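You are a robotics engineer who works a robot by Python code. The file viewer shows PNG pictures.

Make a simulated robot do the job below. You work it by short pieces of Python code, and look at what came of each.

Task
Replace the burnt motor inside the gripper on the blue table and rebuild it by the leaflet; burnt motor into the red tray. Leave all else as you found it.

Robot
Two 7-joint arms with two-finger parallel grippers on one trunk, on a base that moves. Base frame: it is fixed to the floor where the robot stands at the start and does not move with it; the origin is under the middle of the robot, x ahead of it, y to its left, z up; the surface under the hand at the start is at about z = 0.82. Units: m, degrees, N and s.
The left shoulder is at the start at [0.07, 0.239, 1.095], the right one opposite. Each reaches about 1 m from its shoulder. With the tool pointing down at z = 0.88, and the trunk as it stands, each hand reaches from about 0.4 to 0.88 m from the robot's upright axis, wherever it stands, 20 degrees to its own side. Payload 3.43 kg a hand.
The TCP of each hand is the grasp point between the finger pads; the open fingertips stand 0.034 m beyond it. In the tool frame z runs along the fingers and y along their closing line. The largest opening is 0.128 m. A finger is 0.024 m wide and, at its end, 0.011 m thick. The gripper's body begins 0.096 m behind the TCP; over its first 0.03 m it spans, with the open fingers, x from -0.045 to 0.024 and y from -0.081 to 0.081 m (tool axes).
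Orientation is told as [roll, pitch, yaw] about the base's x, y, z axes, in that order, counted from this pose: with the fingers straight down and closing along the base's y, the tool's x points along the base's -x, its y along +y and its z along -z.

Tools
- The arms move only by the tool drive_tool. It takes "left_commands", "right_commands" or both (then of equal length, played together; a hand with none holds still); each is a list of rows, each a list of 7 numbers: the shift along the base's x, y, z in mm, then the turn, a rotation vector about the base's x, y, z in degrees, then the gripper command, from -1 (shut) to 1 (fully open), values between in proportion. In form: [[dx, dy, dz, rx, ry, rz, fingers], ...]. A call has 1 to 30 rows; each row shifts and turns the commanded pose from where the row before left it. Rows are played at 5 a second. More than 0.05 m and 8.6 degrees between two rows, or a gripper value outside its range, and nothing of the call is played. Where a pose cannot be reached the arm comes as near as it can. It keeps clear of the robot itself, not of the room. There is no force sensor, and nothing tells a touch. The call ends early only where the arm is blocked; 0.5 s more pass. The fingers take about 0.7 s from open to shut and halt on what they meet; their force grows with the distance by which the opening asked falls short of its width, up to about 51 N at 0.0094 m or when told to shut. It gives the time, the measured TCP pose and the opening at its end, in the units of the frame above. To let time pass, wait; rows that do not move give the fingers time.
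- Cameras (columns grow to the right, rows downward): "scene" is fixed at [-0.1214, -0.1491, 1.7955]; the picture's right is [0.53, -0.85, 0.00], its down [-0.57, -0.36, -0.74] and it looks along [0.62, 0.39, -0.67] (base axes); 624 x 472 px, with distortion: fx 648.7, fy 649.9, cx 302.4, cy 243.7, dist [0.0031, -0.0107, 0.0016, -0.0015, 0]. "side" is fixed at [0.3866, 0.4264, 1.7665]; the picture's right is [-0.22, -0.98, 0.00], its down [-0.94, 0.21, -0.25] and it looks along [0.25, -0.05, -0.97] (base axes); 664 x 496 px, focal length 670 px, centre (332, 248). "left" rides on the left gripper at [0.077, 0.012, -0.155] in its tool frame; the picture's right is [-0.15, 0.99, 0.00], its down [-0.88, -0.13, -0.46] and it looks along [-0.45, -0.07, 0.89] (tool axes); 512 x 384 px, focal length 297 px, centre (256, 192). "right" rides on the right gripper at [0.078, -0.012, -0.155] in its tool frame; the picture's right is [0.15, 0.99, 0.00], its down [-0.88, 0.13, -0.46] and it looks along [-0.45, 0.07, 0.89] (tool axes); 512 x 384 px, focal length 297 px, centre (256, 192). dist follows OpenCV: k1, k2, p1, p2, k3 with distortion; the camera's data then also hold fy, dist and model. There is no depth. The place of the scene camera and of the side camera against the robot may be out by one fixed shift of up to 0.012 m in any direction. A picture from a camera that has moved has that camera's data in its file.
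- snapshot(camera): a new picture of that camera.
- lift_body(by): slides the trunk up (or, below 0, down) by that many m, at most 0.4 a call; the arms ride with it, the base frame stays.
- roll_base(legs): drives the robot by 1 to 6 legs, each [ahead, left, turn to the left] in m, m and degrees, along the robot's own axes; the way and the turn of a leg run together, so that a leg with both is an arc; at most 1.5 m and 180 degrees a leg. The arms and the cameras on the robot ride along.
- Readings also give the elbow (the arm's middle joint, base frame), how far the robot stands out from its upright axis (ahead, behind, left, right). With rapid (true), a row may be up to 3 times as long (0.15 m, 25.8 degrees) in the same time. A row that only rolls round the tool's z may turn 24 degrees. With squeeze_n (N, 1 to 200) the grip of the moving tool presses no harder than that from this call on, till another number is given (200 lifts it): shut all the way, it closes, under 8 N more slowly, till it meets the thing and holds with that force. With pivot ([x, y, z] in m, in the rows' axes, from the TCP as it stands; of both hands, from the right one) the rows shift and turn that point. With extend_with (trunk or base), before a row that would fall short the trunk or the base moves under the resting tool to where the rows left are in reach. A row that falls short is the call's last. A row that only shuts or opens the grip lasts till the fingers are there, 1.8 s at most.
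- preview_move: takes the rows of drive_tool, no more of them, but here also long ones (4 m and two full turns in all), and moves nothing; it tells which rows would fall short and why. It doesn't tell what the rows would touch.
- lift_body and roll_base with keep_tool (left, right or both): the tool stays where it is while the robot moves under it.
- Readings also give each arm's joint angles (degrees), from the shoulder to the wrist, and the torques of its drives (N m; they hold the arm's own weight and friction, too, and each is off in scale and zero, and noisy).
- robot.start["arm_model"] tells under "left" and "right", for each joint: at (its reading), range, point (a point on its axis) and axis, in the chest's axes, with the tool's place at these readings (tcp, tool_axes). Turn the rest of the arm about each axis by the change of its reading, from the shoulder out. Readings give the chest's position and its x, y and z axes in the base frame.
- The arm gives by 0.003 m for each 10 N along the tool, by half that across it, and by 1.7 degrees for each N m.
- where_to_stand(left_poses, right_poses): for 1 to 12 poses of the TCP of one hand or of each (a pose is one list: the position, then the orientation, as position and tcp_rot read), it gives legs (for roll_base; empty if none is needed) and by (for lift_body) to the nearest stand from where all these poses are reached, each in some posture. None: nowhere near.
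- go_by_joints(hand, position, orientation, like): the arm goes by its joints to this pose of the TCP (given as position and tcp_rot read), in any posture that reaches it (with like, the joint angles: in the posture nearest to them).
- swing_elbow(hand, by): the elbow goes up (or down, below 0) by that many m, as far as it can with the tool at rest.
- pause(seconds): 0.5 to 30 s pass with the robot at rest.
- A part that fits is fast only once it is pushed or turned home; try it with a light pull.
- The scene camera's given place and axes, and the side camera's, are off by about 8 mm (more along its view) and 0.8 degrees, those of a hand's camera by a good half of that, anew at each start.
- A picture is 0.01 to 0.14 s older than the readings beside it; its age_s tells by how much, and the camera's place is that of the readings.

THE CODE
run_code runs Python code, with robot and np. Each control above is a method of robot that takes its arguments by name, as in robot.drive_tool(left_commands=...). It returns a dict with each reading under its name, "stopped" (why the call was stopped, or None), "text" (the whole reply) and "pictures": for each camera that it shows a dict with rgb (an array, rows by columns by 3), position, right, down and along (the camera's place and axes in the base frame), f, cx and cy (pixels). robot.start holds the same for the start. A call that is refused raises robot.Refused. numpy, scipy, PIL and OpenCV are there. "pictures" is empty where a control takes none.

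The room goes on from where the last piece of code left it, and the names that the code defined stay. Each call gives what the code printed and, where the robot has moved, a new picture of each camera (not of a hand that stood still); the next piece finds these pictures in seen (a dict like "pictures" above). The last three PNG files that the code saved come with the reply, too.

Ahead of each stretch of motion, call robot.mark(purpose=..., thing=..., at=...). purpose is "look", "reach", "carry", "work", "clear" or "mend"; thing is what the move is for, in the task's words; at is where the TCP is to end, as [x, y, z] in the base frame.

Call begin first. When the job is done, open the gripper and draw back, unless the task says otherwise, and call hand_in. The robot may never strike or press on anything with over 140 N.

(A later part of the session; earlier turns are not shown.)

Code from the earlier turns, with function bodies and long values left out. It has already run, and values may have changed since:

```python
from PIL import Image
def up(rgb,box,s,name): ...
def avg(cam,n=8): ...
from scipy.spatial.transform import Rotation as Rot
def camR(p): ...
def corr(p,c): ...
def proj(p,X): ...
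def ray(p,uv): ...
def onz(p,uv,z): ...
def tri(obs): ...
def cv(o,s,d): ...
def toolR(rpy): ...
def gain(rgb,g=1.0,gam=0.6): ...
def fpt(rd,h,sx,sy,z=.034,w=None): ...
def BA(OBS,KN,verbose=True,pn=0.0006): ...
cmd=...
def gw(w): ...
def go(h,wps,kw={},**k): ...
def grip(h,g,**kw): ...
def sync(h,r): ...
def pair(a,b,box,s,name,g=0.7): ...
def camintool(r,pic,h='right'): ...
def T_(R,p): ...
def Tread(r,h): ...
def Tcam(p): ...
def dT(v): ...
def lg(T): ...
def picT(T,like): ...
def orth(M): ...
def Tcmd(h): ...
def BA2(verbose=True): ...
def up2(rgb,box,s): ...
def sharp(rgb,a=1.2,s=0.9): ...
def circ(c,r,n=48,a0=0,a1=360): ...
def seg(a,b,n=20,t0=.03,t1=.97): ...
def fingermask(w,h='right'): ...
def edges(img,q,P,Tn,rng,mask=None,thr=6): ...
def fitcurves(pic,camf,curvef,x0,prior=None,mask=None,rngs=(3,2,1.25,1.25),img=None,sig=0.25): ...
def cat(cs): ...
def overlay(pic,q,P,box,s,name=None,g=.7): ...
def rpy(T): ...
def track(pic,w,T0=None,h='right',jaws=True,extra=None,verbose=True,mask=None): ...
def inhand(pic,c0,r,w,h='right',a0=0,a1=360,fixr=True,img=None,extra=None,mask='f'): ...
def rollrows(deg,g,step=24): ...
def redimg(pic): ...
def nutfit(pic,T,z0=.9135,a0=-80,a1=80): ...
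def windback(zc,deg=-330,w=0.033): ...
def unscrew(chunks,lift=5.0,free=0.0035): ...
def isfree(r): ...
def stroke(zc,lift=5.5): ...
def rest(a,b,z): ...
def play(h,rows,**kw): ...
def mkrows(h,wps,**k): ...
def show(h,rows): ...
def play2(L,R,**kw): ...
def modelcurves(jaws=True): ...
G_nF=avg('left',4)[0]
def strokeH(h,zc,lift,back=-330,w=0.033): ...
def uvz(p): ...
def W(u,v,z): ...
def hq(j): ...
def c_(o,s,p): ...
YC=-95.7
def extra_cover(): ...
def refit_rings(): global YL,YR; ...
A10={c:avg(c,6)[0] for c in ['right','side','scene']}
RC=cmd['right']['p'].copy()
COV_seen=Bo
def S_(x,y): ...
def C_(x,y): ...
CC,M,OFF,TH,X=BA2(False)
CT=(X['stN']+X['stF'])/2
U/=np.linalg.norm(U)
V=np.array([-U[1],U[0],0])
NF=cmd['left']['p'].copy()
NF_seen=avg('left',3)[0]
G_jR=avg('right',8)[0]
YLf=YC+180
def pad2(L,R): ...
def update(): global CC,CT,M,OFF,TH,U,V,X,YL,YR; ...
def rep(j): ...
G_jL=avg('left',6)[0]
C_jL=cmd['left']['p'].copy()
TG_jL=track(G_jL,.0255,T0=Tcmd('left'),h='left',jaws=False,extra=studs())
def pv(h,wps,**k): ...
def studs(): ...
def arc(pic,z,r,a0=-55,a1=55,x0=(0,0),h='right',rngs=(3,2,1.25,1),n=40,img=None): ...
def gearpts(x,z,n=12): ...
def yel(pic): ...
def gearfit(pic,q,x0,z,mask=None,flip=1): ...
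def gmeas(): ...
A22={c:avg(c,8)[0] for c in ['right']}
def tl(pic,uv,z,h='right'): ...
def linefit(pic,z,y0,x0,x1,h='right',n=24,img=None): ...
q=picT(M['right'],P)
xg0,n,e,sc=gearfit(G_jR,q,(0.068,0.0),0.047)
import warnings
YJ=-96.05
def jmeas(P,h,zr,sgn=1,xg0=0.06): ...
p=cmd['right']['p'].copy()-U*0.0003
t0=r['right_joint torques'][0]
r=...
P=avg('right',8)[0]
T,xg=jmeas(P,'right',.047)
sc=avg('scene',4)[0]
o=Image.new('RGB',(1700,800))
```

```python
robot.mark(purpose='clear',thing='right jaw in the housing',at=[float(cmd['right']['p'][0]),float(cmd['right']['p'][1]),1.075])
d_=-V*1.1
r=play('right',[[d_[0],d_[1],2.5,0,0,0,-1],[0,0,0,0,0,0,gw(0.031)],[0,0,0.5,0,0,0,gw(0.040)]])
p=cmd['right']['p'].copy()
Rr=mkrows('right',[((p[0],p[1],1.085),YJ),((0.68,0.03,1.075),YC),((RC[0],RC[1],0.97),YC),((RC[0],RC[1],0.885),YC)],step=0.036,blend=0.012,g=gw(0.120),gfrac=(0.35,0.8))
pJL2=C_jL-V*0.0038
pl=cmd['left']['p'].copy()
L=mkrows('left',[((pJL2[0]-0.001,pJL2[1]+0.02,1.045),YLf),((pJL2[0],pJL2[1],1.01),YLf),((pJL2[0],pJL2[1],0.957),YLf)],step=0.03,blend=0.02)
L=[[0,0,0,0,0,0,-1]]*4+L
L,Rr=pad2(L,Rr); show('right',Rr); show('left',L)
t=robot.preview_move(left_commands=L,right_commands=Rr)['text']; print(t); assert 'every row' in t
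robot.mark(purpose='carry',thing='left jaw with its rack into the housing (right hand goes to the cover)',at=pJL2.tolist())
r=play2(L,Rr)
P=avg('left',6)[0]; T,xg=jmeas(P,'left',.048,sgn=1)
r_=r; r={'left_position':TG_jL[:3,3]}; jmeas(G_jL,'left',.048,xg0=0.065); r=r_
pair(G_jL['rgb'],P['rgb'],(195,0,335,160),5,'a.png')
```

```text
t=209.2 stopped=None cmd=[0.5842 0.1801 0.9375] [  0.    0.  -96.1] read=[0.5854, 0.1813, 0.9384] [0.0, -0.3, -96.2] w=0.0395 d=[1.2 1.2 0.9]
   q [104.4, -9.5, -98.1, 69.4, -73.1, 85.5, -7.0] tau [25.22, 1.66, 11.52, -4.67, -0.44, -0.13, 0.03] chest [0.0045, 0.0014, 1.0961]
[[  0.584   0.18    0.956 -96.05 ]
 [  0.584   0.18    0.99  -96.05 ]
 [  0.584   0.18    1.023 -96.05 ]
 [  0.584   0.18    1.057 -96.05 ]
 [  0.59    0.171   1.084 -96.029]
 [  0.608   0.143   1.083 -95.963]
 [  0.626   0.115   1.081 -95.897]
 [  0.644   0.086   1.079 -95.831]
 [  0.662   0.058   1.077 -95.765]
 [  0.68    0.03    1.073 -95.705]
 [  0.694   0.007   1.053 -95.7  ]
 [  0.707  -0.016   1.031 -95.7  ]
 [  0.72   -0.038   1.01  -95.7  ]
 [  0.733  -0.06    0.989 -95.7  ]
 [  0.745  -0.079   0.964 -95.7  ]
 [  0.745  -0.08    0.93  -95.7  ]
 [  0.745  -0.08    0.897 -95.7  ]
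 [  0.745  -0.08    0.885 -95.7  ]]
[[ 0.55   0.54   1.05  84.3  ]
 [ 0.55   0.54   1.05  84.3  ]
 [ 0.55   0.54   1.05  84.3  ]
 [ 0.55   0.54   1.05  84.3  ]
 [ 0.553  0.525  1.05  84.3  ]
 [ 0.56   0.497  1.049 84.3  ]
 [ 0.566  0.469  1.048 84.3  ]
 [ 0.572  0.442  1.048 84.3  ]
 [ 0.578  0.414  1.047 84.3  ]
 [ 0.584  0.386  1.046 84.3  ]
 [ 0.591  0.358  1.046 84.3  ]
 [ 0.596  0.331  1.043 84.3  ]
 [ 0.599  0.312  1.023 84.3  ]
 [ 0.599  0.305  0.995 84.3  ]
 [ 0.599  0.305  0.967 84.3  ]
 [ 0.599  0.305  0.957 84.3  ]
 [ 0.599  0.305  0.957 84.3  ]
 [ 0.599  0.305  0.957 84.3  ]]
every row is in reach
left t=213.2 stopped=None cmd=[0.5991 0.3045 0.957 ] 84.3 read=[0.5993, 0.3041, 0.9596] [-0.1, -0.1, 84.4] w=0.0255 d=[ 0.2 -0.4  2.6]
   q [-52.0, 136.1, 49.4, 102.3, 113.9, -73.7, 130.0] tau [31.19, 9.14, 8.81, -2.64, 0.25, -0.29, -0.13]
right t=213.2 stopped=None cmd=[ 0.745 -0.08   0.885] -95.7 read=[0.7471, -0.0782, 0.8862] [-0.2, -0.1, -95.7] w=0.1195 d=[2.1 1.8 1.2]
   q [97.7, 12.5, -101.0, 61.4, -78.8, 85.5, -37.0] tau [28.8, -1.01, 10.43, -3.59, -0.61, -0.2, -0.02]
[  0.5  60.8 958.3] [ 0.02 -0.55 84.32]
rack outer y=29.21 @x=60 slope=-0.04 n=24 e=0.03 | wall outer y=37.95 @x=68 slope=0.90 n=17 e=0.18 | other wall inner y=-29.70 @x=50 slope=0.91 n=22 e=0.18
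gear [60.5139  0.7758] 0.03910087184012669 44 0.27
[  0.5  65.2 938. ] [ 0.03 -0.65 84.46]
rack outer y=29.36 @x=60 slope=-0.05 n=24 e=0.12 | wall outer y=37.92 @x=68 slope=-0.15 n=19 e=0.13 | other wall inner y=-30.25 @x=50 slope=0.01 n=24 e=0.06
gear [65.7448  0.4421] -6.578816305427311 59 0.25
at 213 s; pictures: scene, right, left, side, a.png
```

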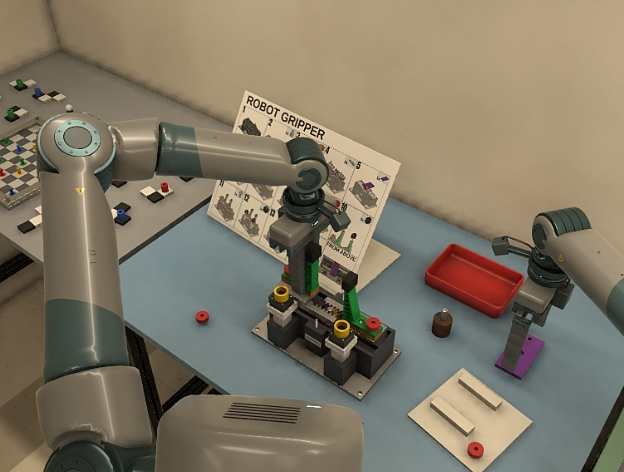

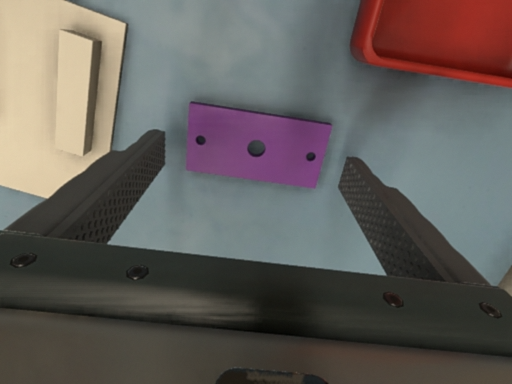

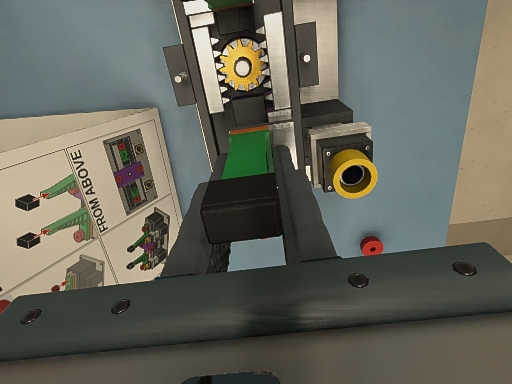

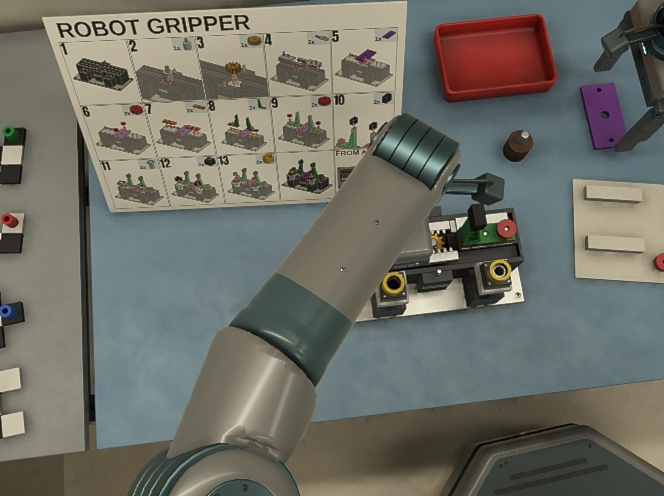

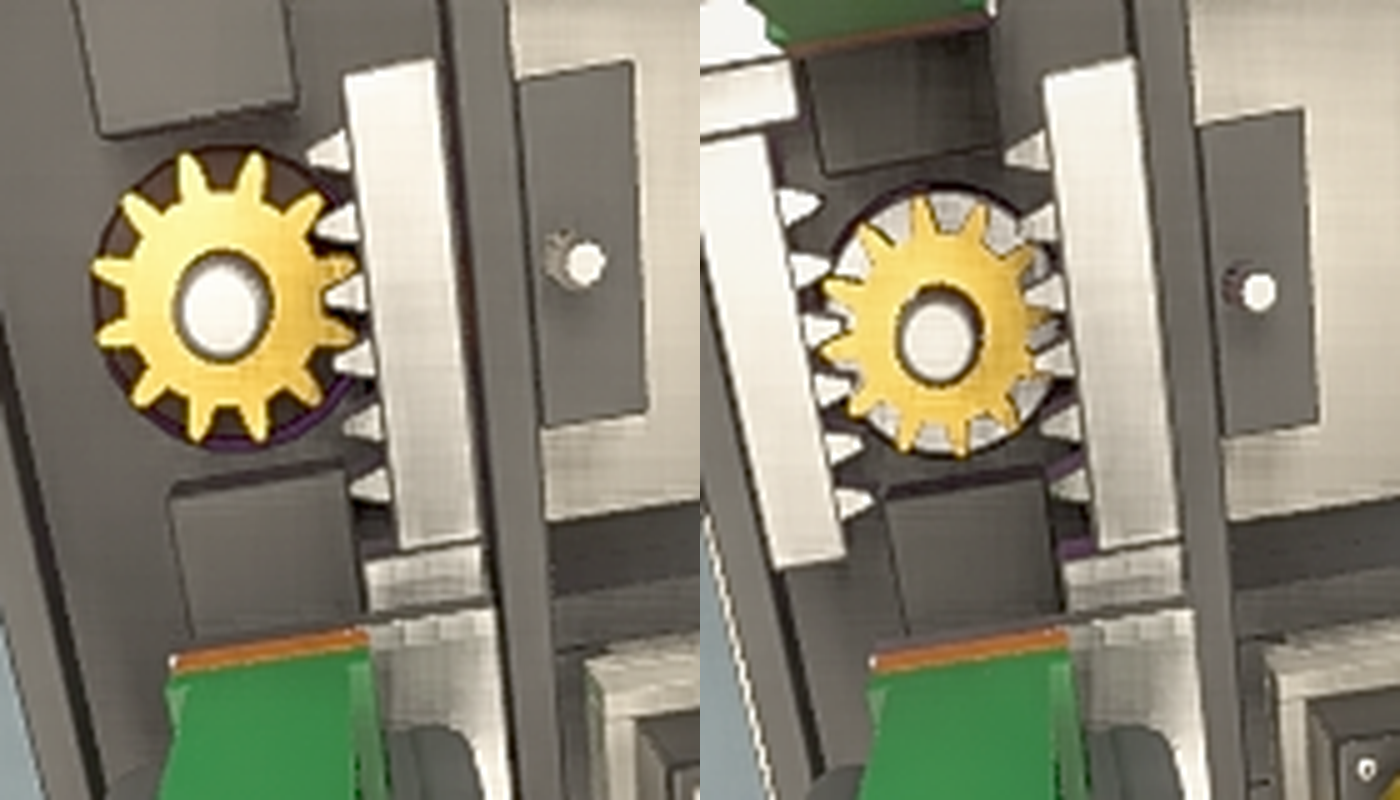

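```python
th=np.array([tl(P,c_((195-140,0),5,p),.048,'left') for p in [(1004,155),(1014,230),(1022,297),(1031,363),(1039,427),(1049,490)]]); print(np.round(th,1))
k=np.arange(6); a=np.polyfit(k,th[:,0],1); gap=np.polyval(a,2.5); print(a,gap)
gt=xg[0]*1000-17*np.tan(xg[2]) ; print('gear tooth',gt)
dv=(gap-gt)/1000   # tool x is -V for the left hand
p=cmd['left']['p'].copy()+V*dv-U*0.0002; t0=r['left_joint torques'][0]; print('dv',dv)
r=go('left',[(np.r_[p[:2],0.9515],YLf)],step=0.003,ease=False)
P=avg('left',6)[0]; T,xg=jmeas(P,'left',.048)
gt=xg[0]*1000-17*np.tan(xg[2]); print('gap-tooth',gap-gt)
if abs(gap-gt)<0.9 and abs(xg[1]*1000-0.6)<0.7:
    r=go('left',[(np.r_[p[:2],0.9435],YLf)],step=0.003,ease=False)
    if r['left_position'][2]-0.9435<0.004 and r['left_joint torques'][0]>t0-3:
        r=go('left',[(np.r_[p[:2],0.9335],YLf)],step=0.0035,ease=False)
    P=avg('left',6)[0]; T,xg=jmeas(P,'left',.048)
pair(G_jL['rgb'],P['rgb'],(195,0,335,160),4,'a.png')
```

```text
[[80.5 12.7]
 [72.3 12.7]
 [64.6 12.6]
 [56.8 12.6]
 [49.  12.6]
 [40.9 12.8]]
[-7.8667 80.3547] 60.68786258227075
gear tooth 60.50226745725152
dv 0.00018559512501923337
t=214.0 stopped=None cmd=[0.599  0.3047 0.9515] [ 0.   0.  84.3] read=[0.599, 0.3045, 0.9538] [-0.1, -0.1, 84.4] w=0.0255 d=[ 0.  -0.2  2.3]
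   q [-52.4, 136.1, 49.2, 102.5, 113.5, -73.2, 130.2] tau [31.01, 8.36, 8.48, -2.32, 0.07, -0.17, -0.03] chest [0.0064, -0.0002, 1.0956]
[  0.5  60.8 953.8] [-0.05 -0.83 84.22]
rack outer y=29.31 @x=60 slope=-0.10 n=24 e=0.12 | wall outer y=37.70 @x=68 slope=-0.08 n=16 e=0.01 | other wall inner y=-29.85 @x=50 slope=0.96 n=21 e=0.20
gear [60.7053  0.8047] -0.5927569752019337 47 0.33
gap-tooth -0.19335784855530136
t=215.0 stopped=None cmd=[0.599  0.3047 0.9435] [ 0.   0.  84.3] read=[0.5987, 0.3062, 0.9457] [0.1, 0.0, 84.3] w=0.0255 d=[-0.3  1.5  2.2]
   q [-53.0, 136.1, 48.8, 102.6, 113.1, -72.5, 130.3] tau [31.98, 9.32, 8.47, -2.28, 0.12, -0.22, -0.05] chest [0.0066, -0.0001, 1.0956]
t=215.9 stopped=None cmd=[0.599  0.3047 0.9335] [ 0.   0.  84.3] read=[0.5992, 0.3045, 0.9392] [0.1, 0.2, 84.4] w=0.0255 d=[ 0.2 -0.2  5.7]
   q [-53.6, 136.1, 48.5, 102.8, 112.7, -71.5, 130.4] tau [27.63, 8.9, 6.95, -2.13, -0.14, -0.08, -0.1] chest [0.0059, -0.0003, 1.0958]
[  0.7  61.2 938.3] [ 0.03 -0.5  84.2 ]
rack outer y=29.24 @x=60 slope=-0.19 n=24 e=0.13 | wall outer y=37.79 @x=68 slope=0.03 n=18 e=0.02 | other wall inner y=-29.75 @x=50 slope=0.96 n=21 e=0.14
gear [60.2969  0.6018] 0.7983135006984553 54 0.34
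at 216 s; pictures: scene, left, side, a.png
```

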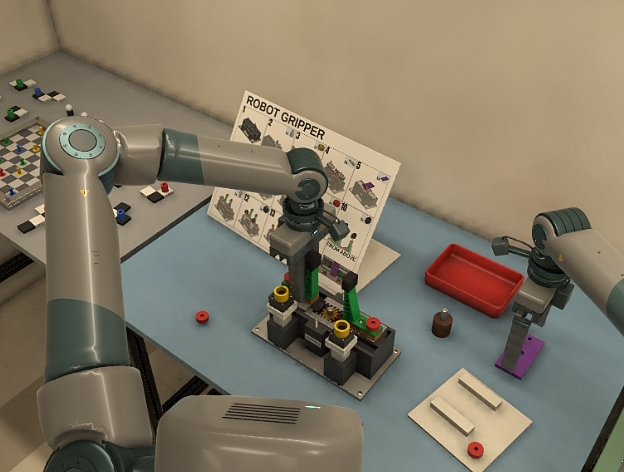

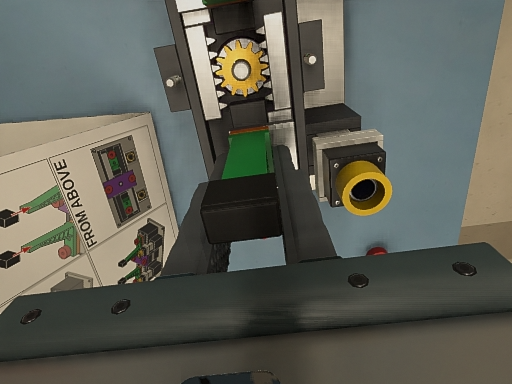

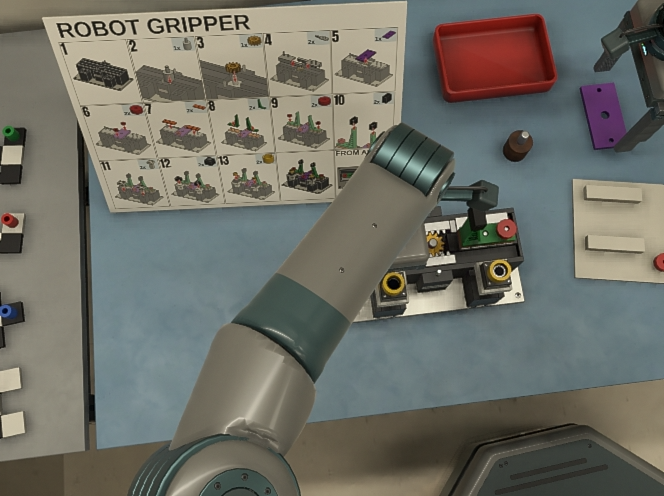

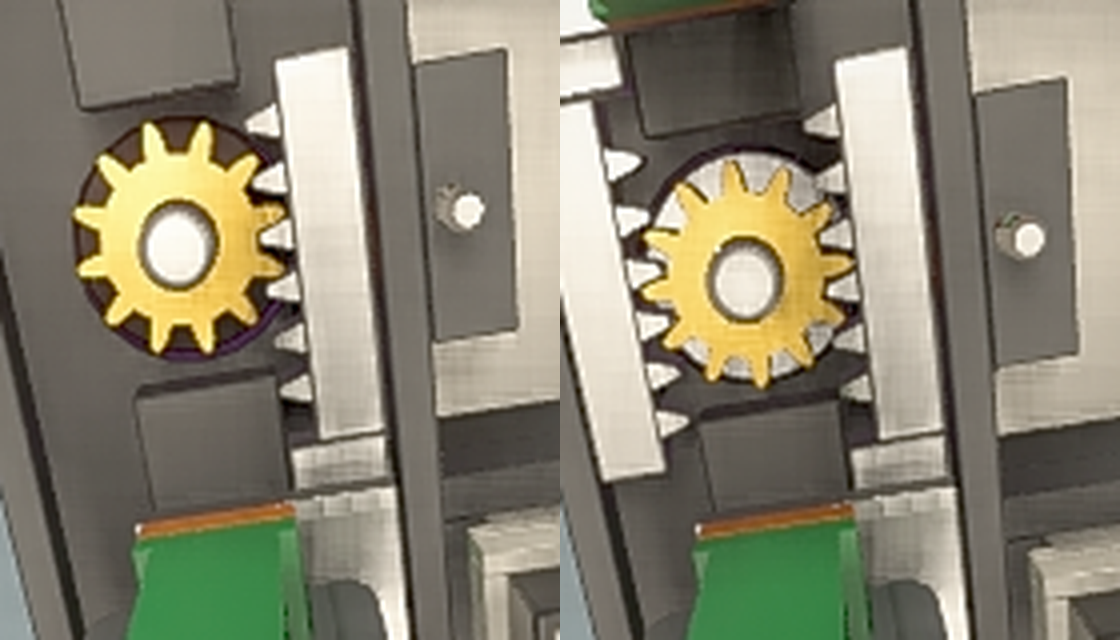

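```python
def covpts(x,h=None):
    c,s=np.cos(x[3]),np.sin(x[3]); Rz=np.array([[c,-s,0],[s,c,0],[0,0,1]])
    if len(x)>4: Rz=Rz@Rot.from_rotvec([x[4],x[5],0]).as_matrix()
    a,b=.0256,.0517
    P,Tn=cat([seg([-a,-b,0],[-a,b,0],30),seg([-a,-b,0],[a,-b,0],14),seg([-a,b,0],[a,b,0],14),circ([0,0,0],.0063,20),circ([0,.0417,0],.0034,14),circ([0,-.0417,0],.0034,14)])
    return P@Rz.T+np.array(x[:3]),Tn@Rz.T
def purp(pic):
    f=pic['rgb'].astype(float); return np.stack([((f[...,0]+f[...,2])/2-f[...,1])*2.0,f[...,0]*.5],-1)
def covfit(pic,z0,mask=None,x0=(0,0)):
    q=picT(M['right'],pic)
    x,n,e=fitcurves(pic,lambda x:q,covpts,[x0[0],x0[1],z0,0],None,mask,rngs=(3,2,1.25,1),img=purp(pic))
    print('cover',np.round(x[:3]*1000,2),round(np.degrees(x[3]),2),n,round(e,2)); return x
covfit(A10['right'],.0295); covfit(COV_seen,.0285)
Pc=avg('right',6)[0]; xc=covfit(Pc,.059)
robot.mark(purpose='reach',thing='purple cover (left hand lets go of the left jaw)',at=[.745,-.08,.8545])
p=cmd['right']['p'].copy(); dxy=toolR([0,0,YC])@[xc[0],xc[1],0]; pc=np.r_[p[:2]+dxy[:2]*0.6,0.8548]
Rr=mkrows('right',[((pc[0],pc[1],0.87),YC),(pc,YC)],step=0.012,g=gw(0.116))
r=play2([[0,0,3,0,0,0,-1],[0,0,0,0,0,0,gw(0.031)],[0,0,0.5,0,0,0,gw(0.040)]],Rr)
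pl=cmd['left']['p'].copy()
L=mkrows('left',[((pl[0],pl[1],1.085),YLf),((0.53,0.43,1.07),YLf),((NF[0],NF[1],0.98),YLf),((NF[0],NF[1],0.885),YLf)],step=0.036,blend=0.012,g=gw(0.040))
Rr=[[0,0,0,0,0,0,-1]]*6
L,Rr=pad2(L,Rr)
t=robot.preview_move(left_commands=L,right_commands=Rr)['text']; print(t); assert 'every row' in t
r=play2(L,Rr)
A23={c:avg(c,6)[0] for c in ['right','side','scene','left']}; xc=covfit(A23['right'],.029)
o=Image.new('RGB',(1900,700)); o.paste(up2(gain(A23['side']['rgb'],1,.7),(340,195,535,300),5.5),(0,0)); o.paste(up2(gain(A23['scene']['rgb'],1,.6),(275,255,390,355),7),(1090,0)); o.save('a.png')
```

```text
cover [ 0.09  0.09 29.7 ] 0.3 106 0.24
cover [ 0.24 -0.02 28.08] 0.15 106 0.12
cover [-0.69  1.3  60.26] 0.69 106 0.12
left t=217.1 stopped=None cmd=[0.599  0.3047 0.937 ] 84.3 read=[0.5992, 0.3046, 0.9396] [-0.2, -0.1, 84.3] w=0.0402 d=[ 0.2 -0.1  2.6]
   q [-53.3, 136.1, 48.3, 103.1, 112.3, -71.3, 130.7] tau [30.53, 9.18, 8.06, -2.34, 0.21, -0.32, -0.07]
right t=217.1 stopped=None cmd=[ 0.7457 -0.0805  0.8548] -95.7 read=[0.7477, -0.0788, 0.8563] [-0.4, -0.1, -95.5] w=0.1166 d=[2.  1.7 1.5]
   q [95.3, 12.3, -101.7, 61.0, -80.2, 83.4, -37.2] tau [28.36, -2.14, 11.0, -4.02, -0.51, -0.36, 0.04]
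every row is in reach
left t=220.6 stopped=None cmd=[0.5   0.48  0.885] 84.3 read=[0.5014, 0.4809, 0.8855] [0.1, 0.0, 84.3] w=0.0402 d=[1.4 0.9 0.5]
   q [-46.1, 108.6, 40.3, 111.7, 99.1, -78.5, 118.3] tau [19.62, 17.3, 8.35, -0.56, 0.04, -0.14, -0.05]
right t=220.6 stopped=None cmd=[ 0.7457 -0.0805  0.8548] -95.7 read=[0.7476, -0.0787, 0.8558] [-0.3, 0.0, -95.5] w=0.1037 d=[1.9 1.8 1. ]
   q [95.3, 12.5, -101.7, 61.3, -80.3, 83.1, -37.1] tau [29.84, -0.98, 11.14, -4.42, -0.59, -0.19, 0.22]
cover [-0.49  0.09 28.66] 0.63 106 0.12
at 221 s; pictures: scene, right, left, side, a.png
```

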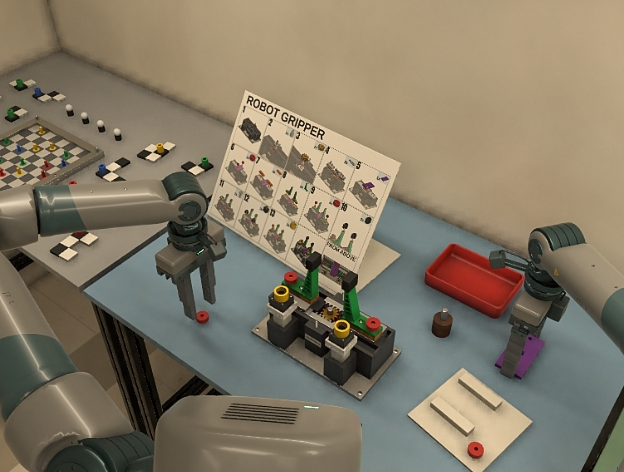

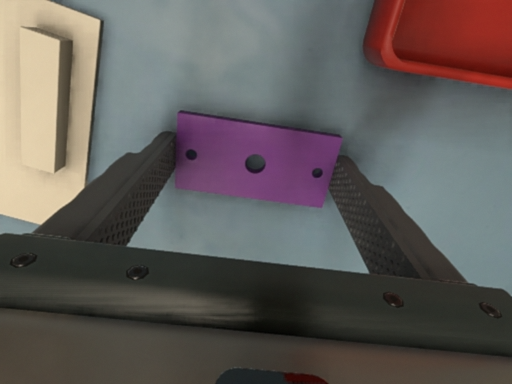

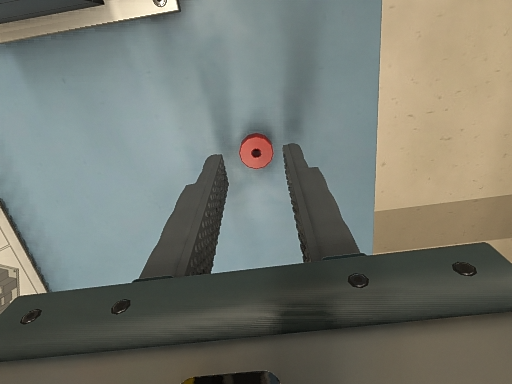

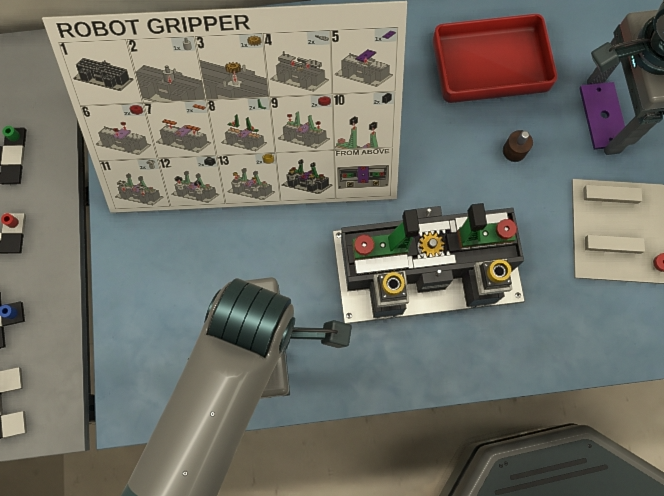

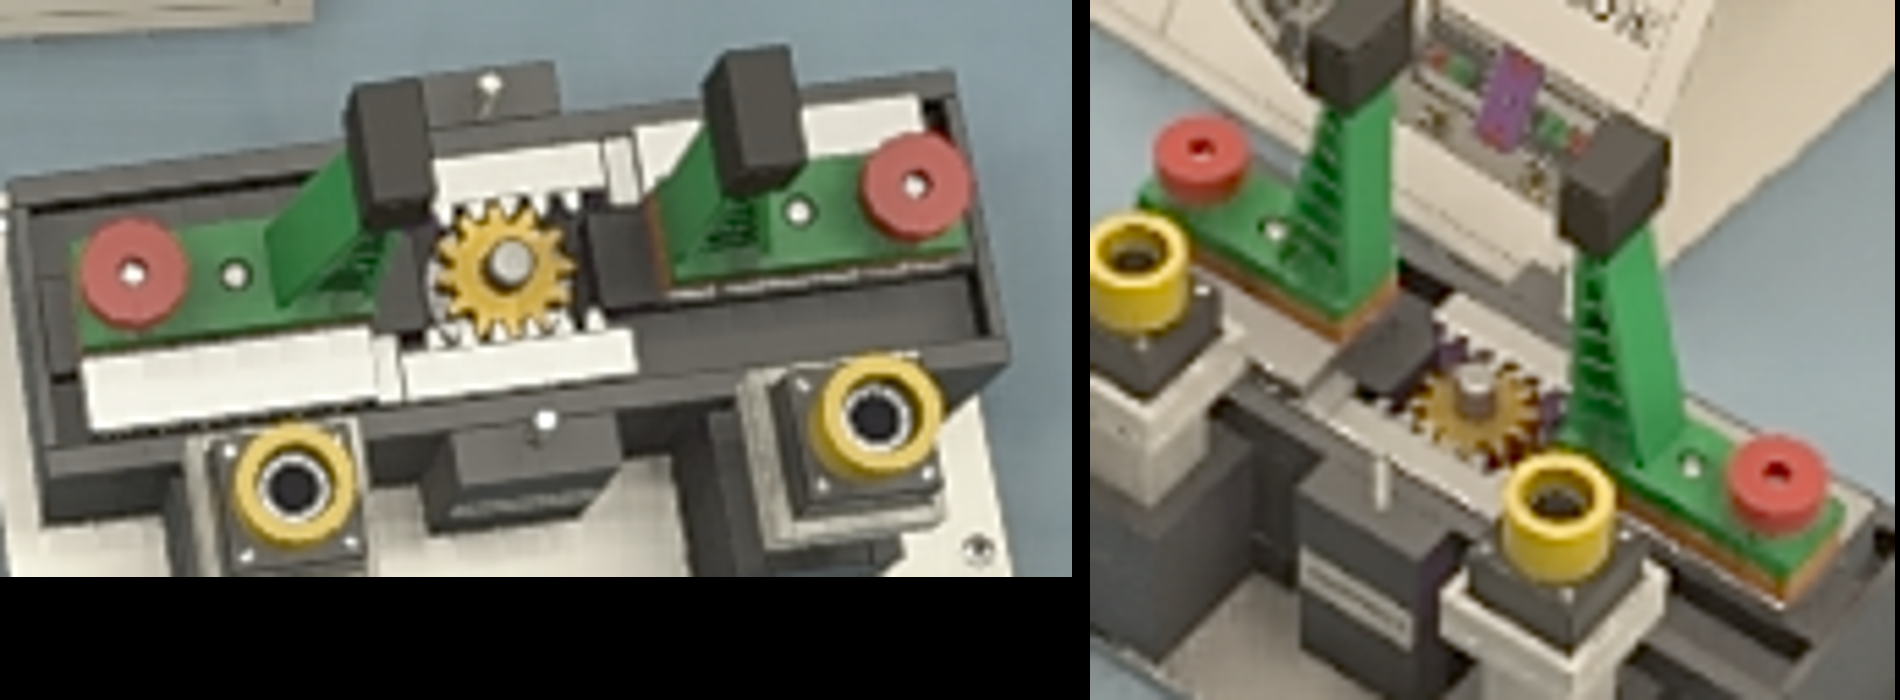

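```python
Pl=A23['left']; q=picT(M['left'],Pl)
def nut_tool(pic,h,z,w,x0=(0,0)):
    q=picT(M[h],pic)
    x,n,e=fitcurves(pic,lambda x:q,lambda x:circ([x[0],x[1],z],.0123,40,105,255),x0,None,fingermask(w,h),rngs=(4,2,1.5,1),img=redimg(pic)); print('nut in tool',np.round(x*1000,2),n,round(e,2)); return x
xn=nut_tool(Pl,'left',0.8855-0.8335,.04); nut_tool(NF_seen,'left',0.0228,.037); nut_tool(G_nF,'left',0.0242,.0227)
pl=cmd['left']['p'].copy(); dxy=toolR([0,0,YLf])@[xn[0],xn[1],0]; pnf=np.r_[pl[:2]+dxy[:2]*0.7,0.8555]
L=mkrows('left',[((pnf[0],pnf[1],0.87),YLf),(pnf,YLf)],step=0.01,g=gw(0.036))
pC2=np.array([0.5905,0.2417,0.953])
robot.mark(purpose='carry',thing='purple cover onto its studs',at=[float(pC2[0]),float(pC2[1]),0.928])
p=cmd['right']['p'].copy()
Rr=mkrows('right',[((p[0],p[1],0.95),YC),((0.66,0.02,1.085),YC),((pC2[0],pC2[1],1.085),YC),((pC2[0],pC2[1],1.062),YC)],step=0.036,blend=0.015)
L,Rr=pad2(L,Rr); show('right',Rr)
t=robot.preview_move(left_commands=L,right_commands=Rr)['text']; print(t); assert 'every row' in t
r=play2(L,Rr)
Pl=avg('left',4)[0]; xn=nut_tool(Pl,'left',0.0228,.036)
assert abs(uvz(np.array(r['right_position']))[1])<3
r=play2([[0,0,0,0,0,0,-1]],mkrows('right',[(pC2,YC)],step=0.022))
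A24={c:avg(c,8)[0] for c in ['right','scene']}; xc=covfit(A24['right'],.0287)
up(gain(A24['right']['rgb'],1,.7),(120,0,380,250),5,'a.png')
```

```text
nut in tool [1.83 1.27] 40 0.12
nut in tool [ 0.27 -0.3 ] 40 0.13
nut in tool [ 1.12 -0.12] 22 0.1
[[  0.746  -0.08    0.874 -95.7  ]
 [  0.746  -0.08    0.91  -95.7  ]
 [  0.745  -0.079   0.946 -95.7  ]
 [  0.731  -0.063   0.973 -95.7  ]
 [  0.715  -0.044   0.999 -95.7  ]
 [  0.698  -0.025   1.024 -95.7  ]
 [  0.682  -0.006   1.05  -95.7  ]
 [  0.666   0.013   1.075 -95.7  ]
 [  0.653   0.043   1.085 -95.7  ]
 [  0.642   0.077   1.085 -95.7  ]
 [  0.631   0.111   1.085 -95.7  ]
 [  0.621   0.145   1.085 -95.7  ]
 [  0.61    0.179   1.085 -95.7  ]
 [  0.599   0.213   1.085 -95.7  ]
 [  0.591   0.242   1.074 -95.7  ]
 [  0.59    0.242   1.062 -95.7  ]]
every row is in reach
left t=224.5 stopped=None cmd=[0.499  0.4788 0.8555] 84.3 read=[0.4989, 0.4797, 0.8577] [0.2, 0.1, 84.4] w=0.0364 d=[-0.1  0.9  2.2]
   q [-48.6, 108.9, 38.8, 112.3, 97.4, -75.1, 119.2] tau [20.56, 16.53, 8.45, -0.41, 0.1, -0.15, -0.02]
right t=224.5 stopped=None cmd=[0.5905 0.2417 1.062 ] -95.7 read=[0.5927, 0.2438, 1.0624] [-0.3, 0.1, -95.5] w=0.1037 d=[2.2 2.1 0.4]
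   q [113.0, -22.3, -92.4, 42.5, -67.2, 97.8, -18.8] tau [23.4, 5.71, 8.01, -6.48, -0.58, -0.06, -0.02]
nut in tool [ 0.54 -0.76] 40 0.12
left t=226.3 stopped=None cmd=[0.499  0.4788 0.8555] 84.3 read=[0.4993, 0.4792, 0.8578] [0.1, 0.0, 84.4] w=0.0238 d=[0.3 0.4 2.3]
   q [-48.5, 109.0, 38.7, 112.4, 97.2, -75.0, 119.4] tau [20.7, 16.68, 8.59, -0.54, 0.12, -0.21, -0.07]
right t=226.3 stopped=None cmd=[0.5905 0.2417 0.953 ] -95.7 read=[0.5924, 0.2413, 0.955] [-0.2, 0.0, -95.5] w=0.1037 d=[ 1.9 -0.4  2. ]
   q [104.8, -19.3, -97.0, 53.7, -71.8, 88.6, -12.9] tau [24.97, 4.0, 10.21, -5.48, -0.51, -0.24, 0.09]
cover [-0.62  0.06 28.65] 0.46 95 0.15
at 226 s; pictures: scene, right, left, side, a.png
```

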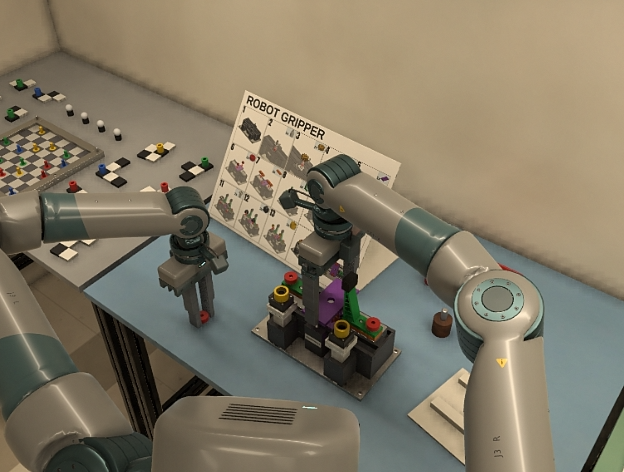

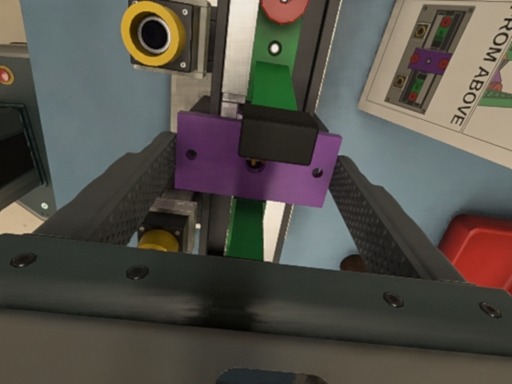

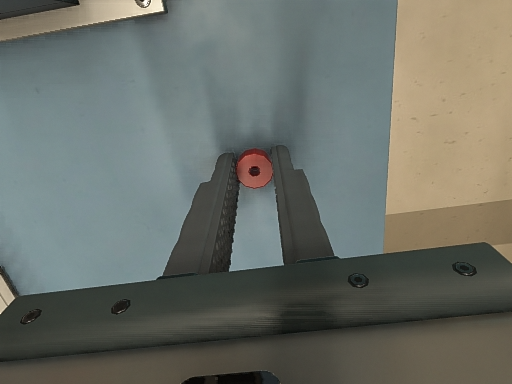

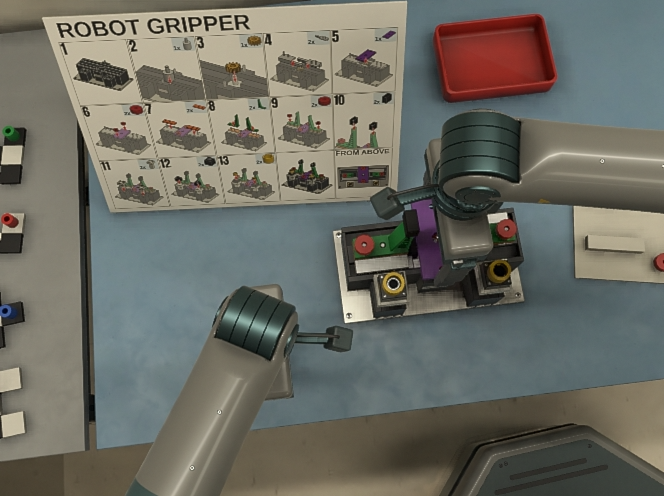

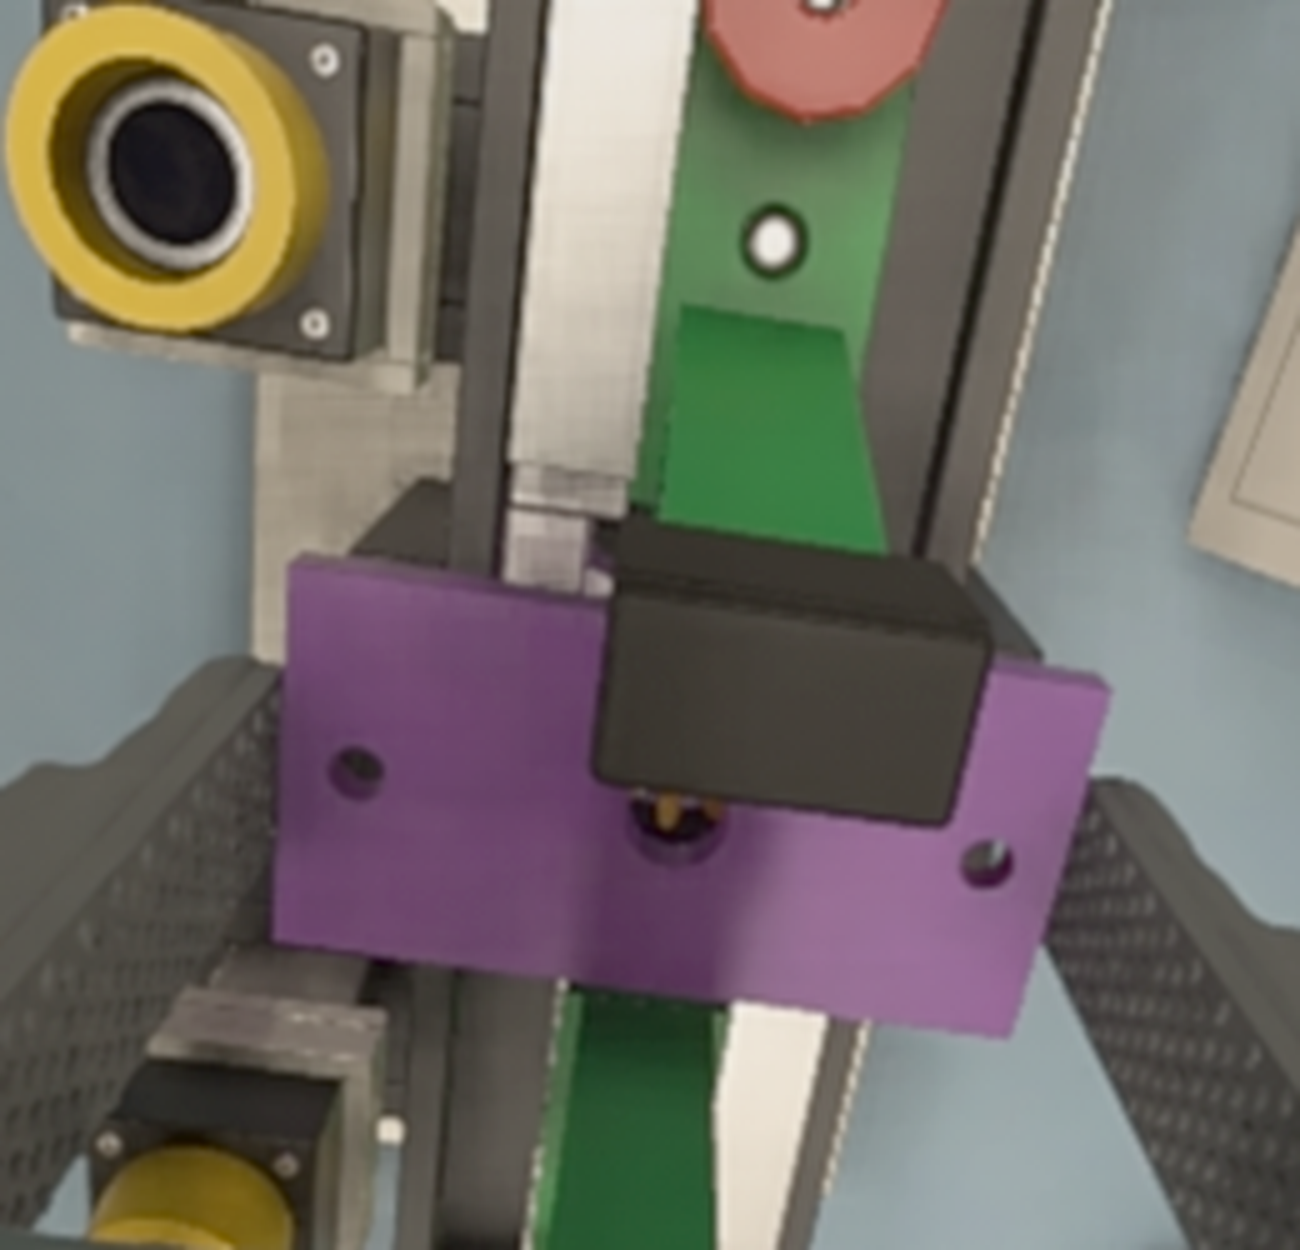

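```python
B1={c:avg(c,6)[0] for c in ('right','side','scene')}
Tb=track(B1['right'],0.1037,h='right',jaws=False,extra=studs())
xc=covfit(B1['right'],0.029)
print('CT in tool',np.round((np.linalg.inv(Tb)@np.r_[CT[:2],0.8995,1])[:3]*1000,2))
cw=(Tb@np.r_[xc[:3],1])[:3]; print('cover centre world',cw,uvz(cw))
print(uvz(X['stN']),uvz(X['stF']))
up(B1['right']['rgb'],(0,0,512,384),2.2,'r.png')
up(B1['side']['rgb'],(300,200,560,440),4,'s.png')
up(B1['scene']['rgb'],(150,120,450,400),3.5,'c.png')
```

```text
track [0.5915 0.2426 0.9541] [ -0.16   0.12 -95.44] tip [0.5915 0.2427 0.9261] n 102 err 0.15
cover [-0.56  0.03 28.55] 0.47 95 0.14
CT in tool [ 0.37  0.76 54.6 ]
cover centre world [0.5914 0.2421 0.9256] [ -0.7  -1.  925.6]
[-41.7   0.  910.1] [ 41.7   0.  910.3]
at 226 s; pictures: r.png, s.png, c.png
```

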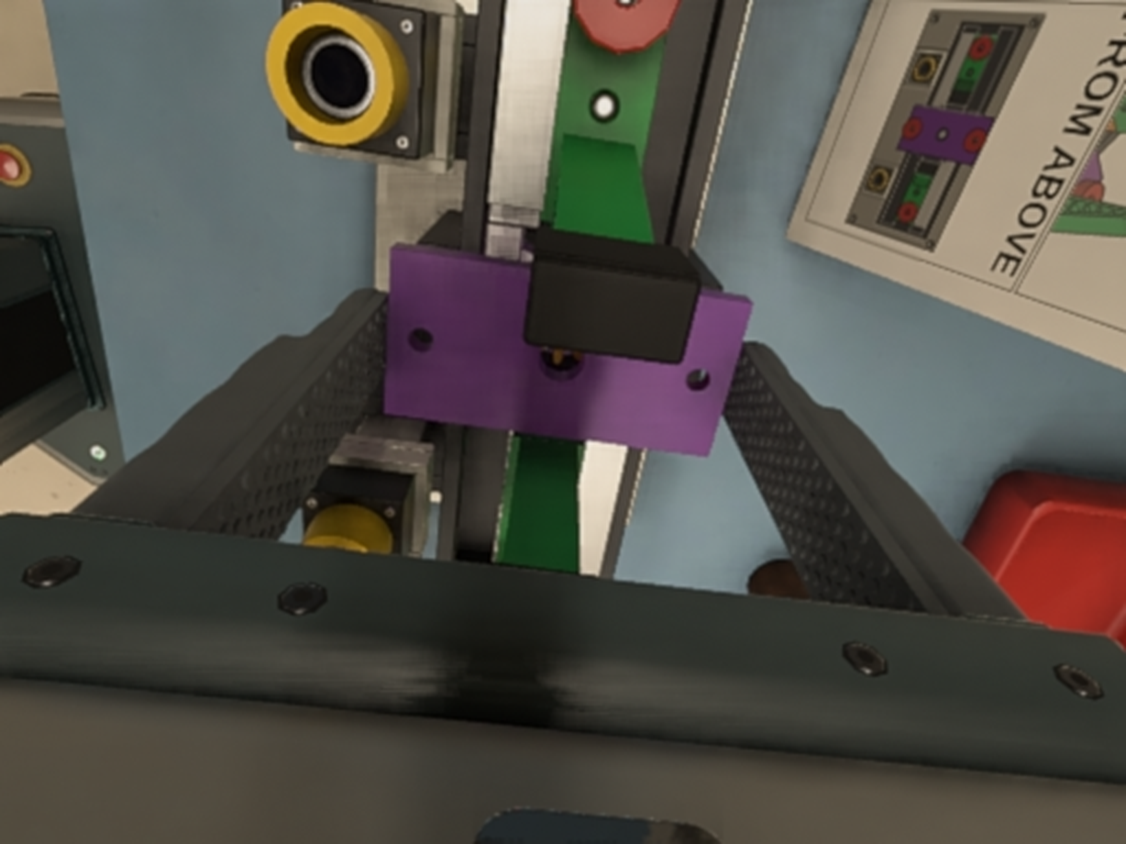

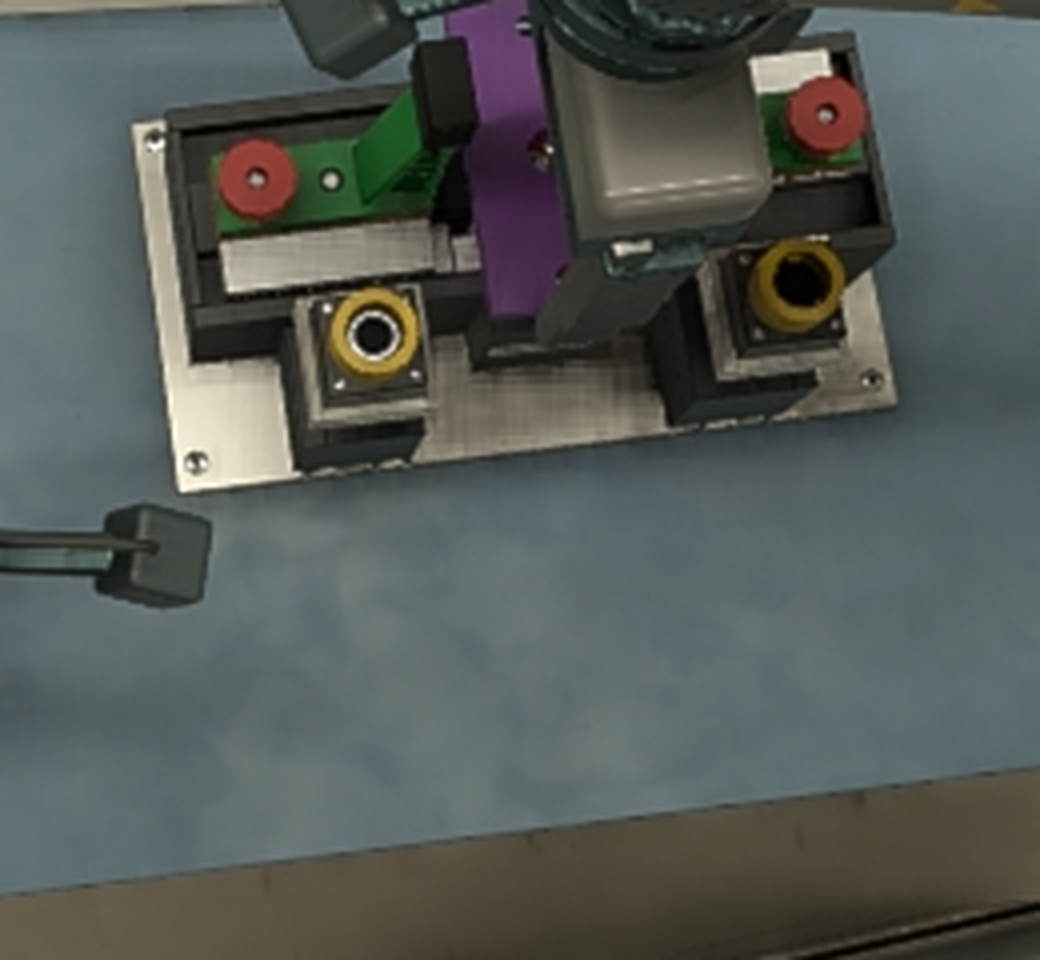

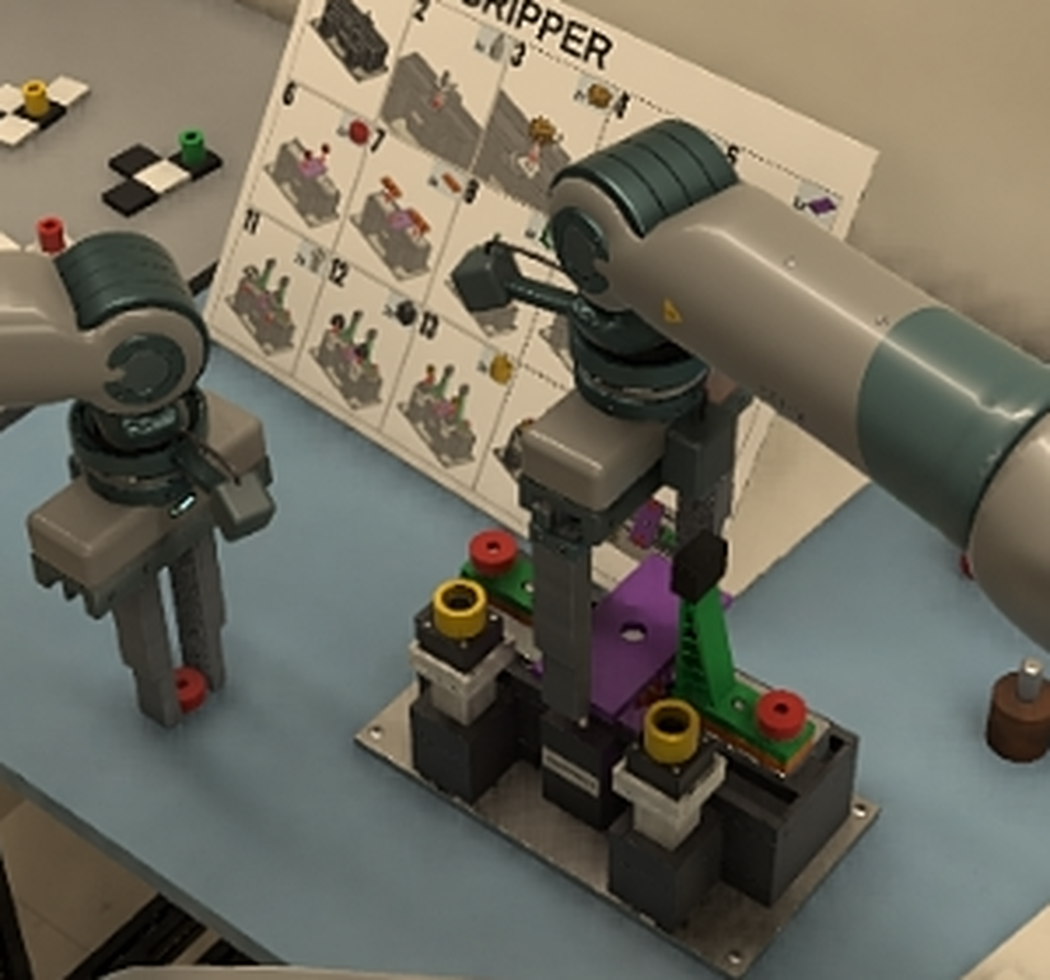

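```python
robot.mark(purpose='carry',thing='purple cover onto its two studs',at=[0.5912,0.2427,0.927])
p=cmd['right']['p']+U*0.0005+V*0.0010; p[2]=0.9475
r=go('right',[(p,-95.55)],n=3)
B2=avg('right',6)[0]
Tb=track(B2,0.1037,h='right',jaws=False,extra=studs())
xc=covfit(B2,0.029)
cw=(Tb@np.r_[xc[:3],1])[:3]; print('cover centre world',cw,uvz(cw))
up(B2['rgb'],(150,80,370,240),5,'r.png')
```

```text
t=227.2 stopped=None cmd=[0.5911 0.2426 0.9475] [  0.    0.  -95.5] read=[0.5927, 0.244, 0.9468] [-0.2, 0.1, -95.5] w=0.1037 d=[ 1.6  1.4 -0.7]
   q [104.2, -19.4, -97.4, 53.7, -72.1, 88.1, -12.8] tau [23.86, 3.2, 9.29, -6.18, -0.52, -0.15, -0.05] chest [0.0044, 0.002, 1.0938]
track [0.5919 0.2438 0.9471] [ -0.14  -0.47 -95.45] tip [0.5918 0.2436 0.9191] n 107 err 0.23
cover [-0.62  0.1  28.63] 0.46 85 0.24
cover centre world [0.5918 0.2429 0.9185] [ -0.4  -0.2 918.5]
at 227 s; pictures: scene, right, side, r.png
```

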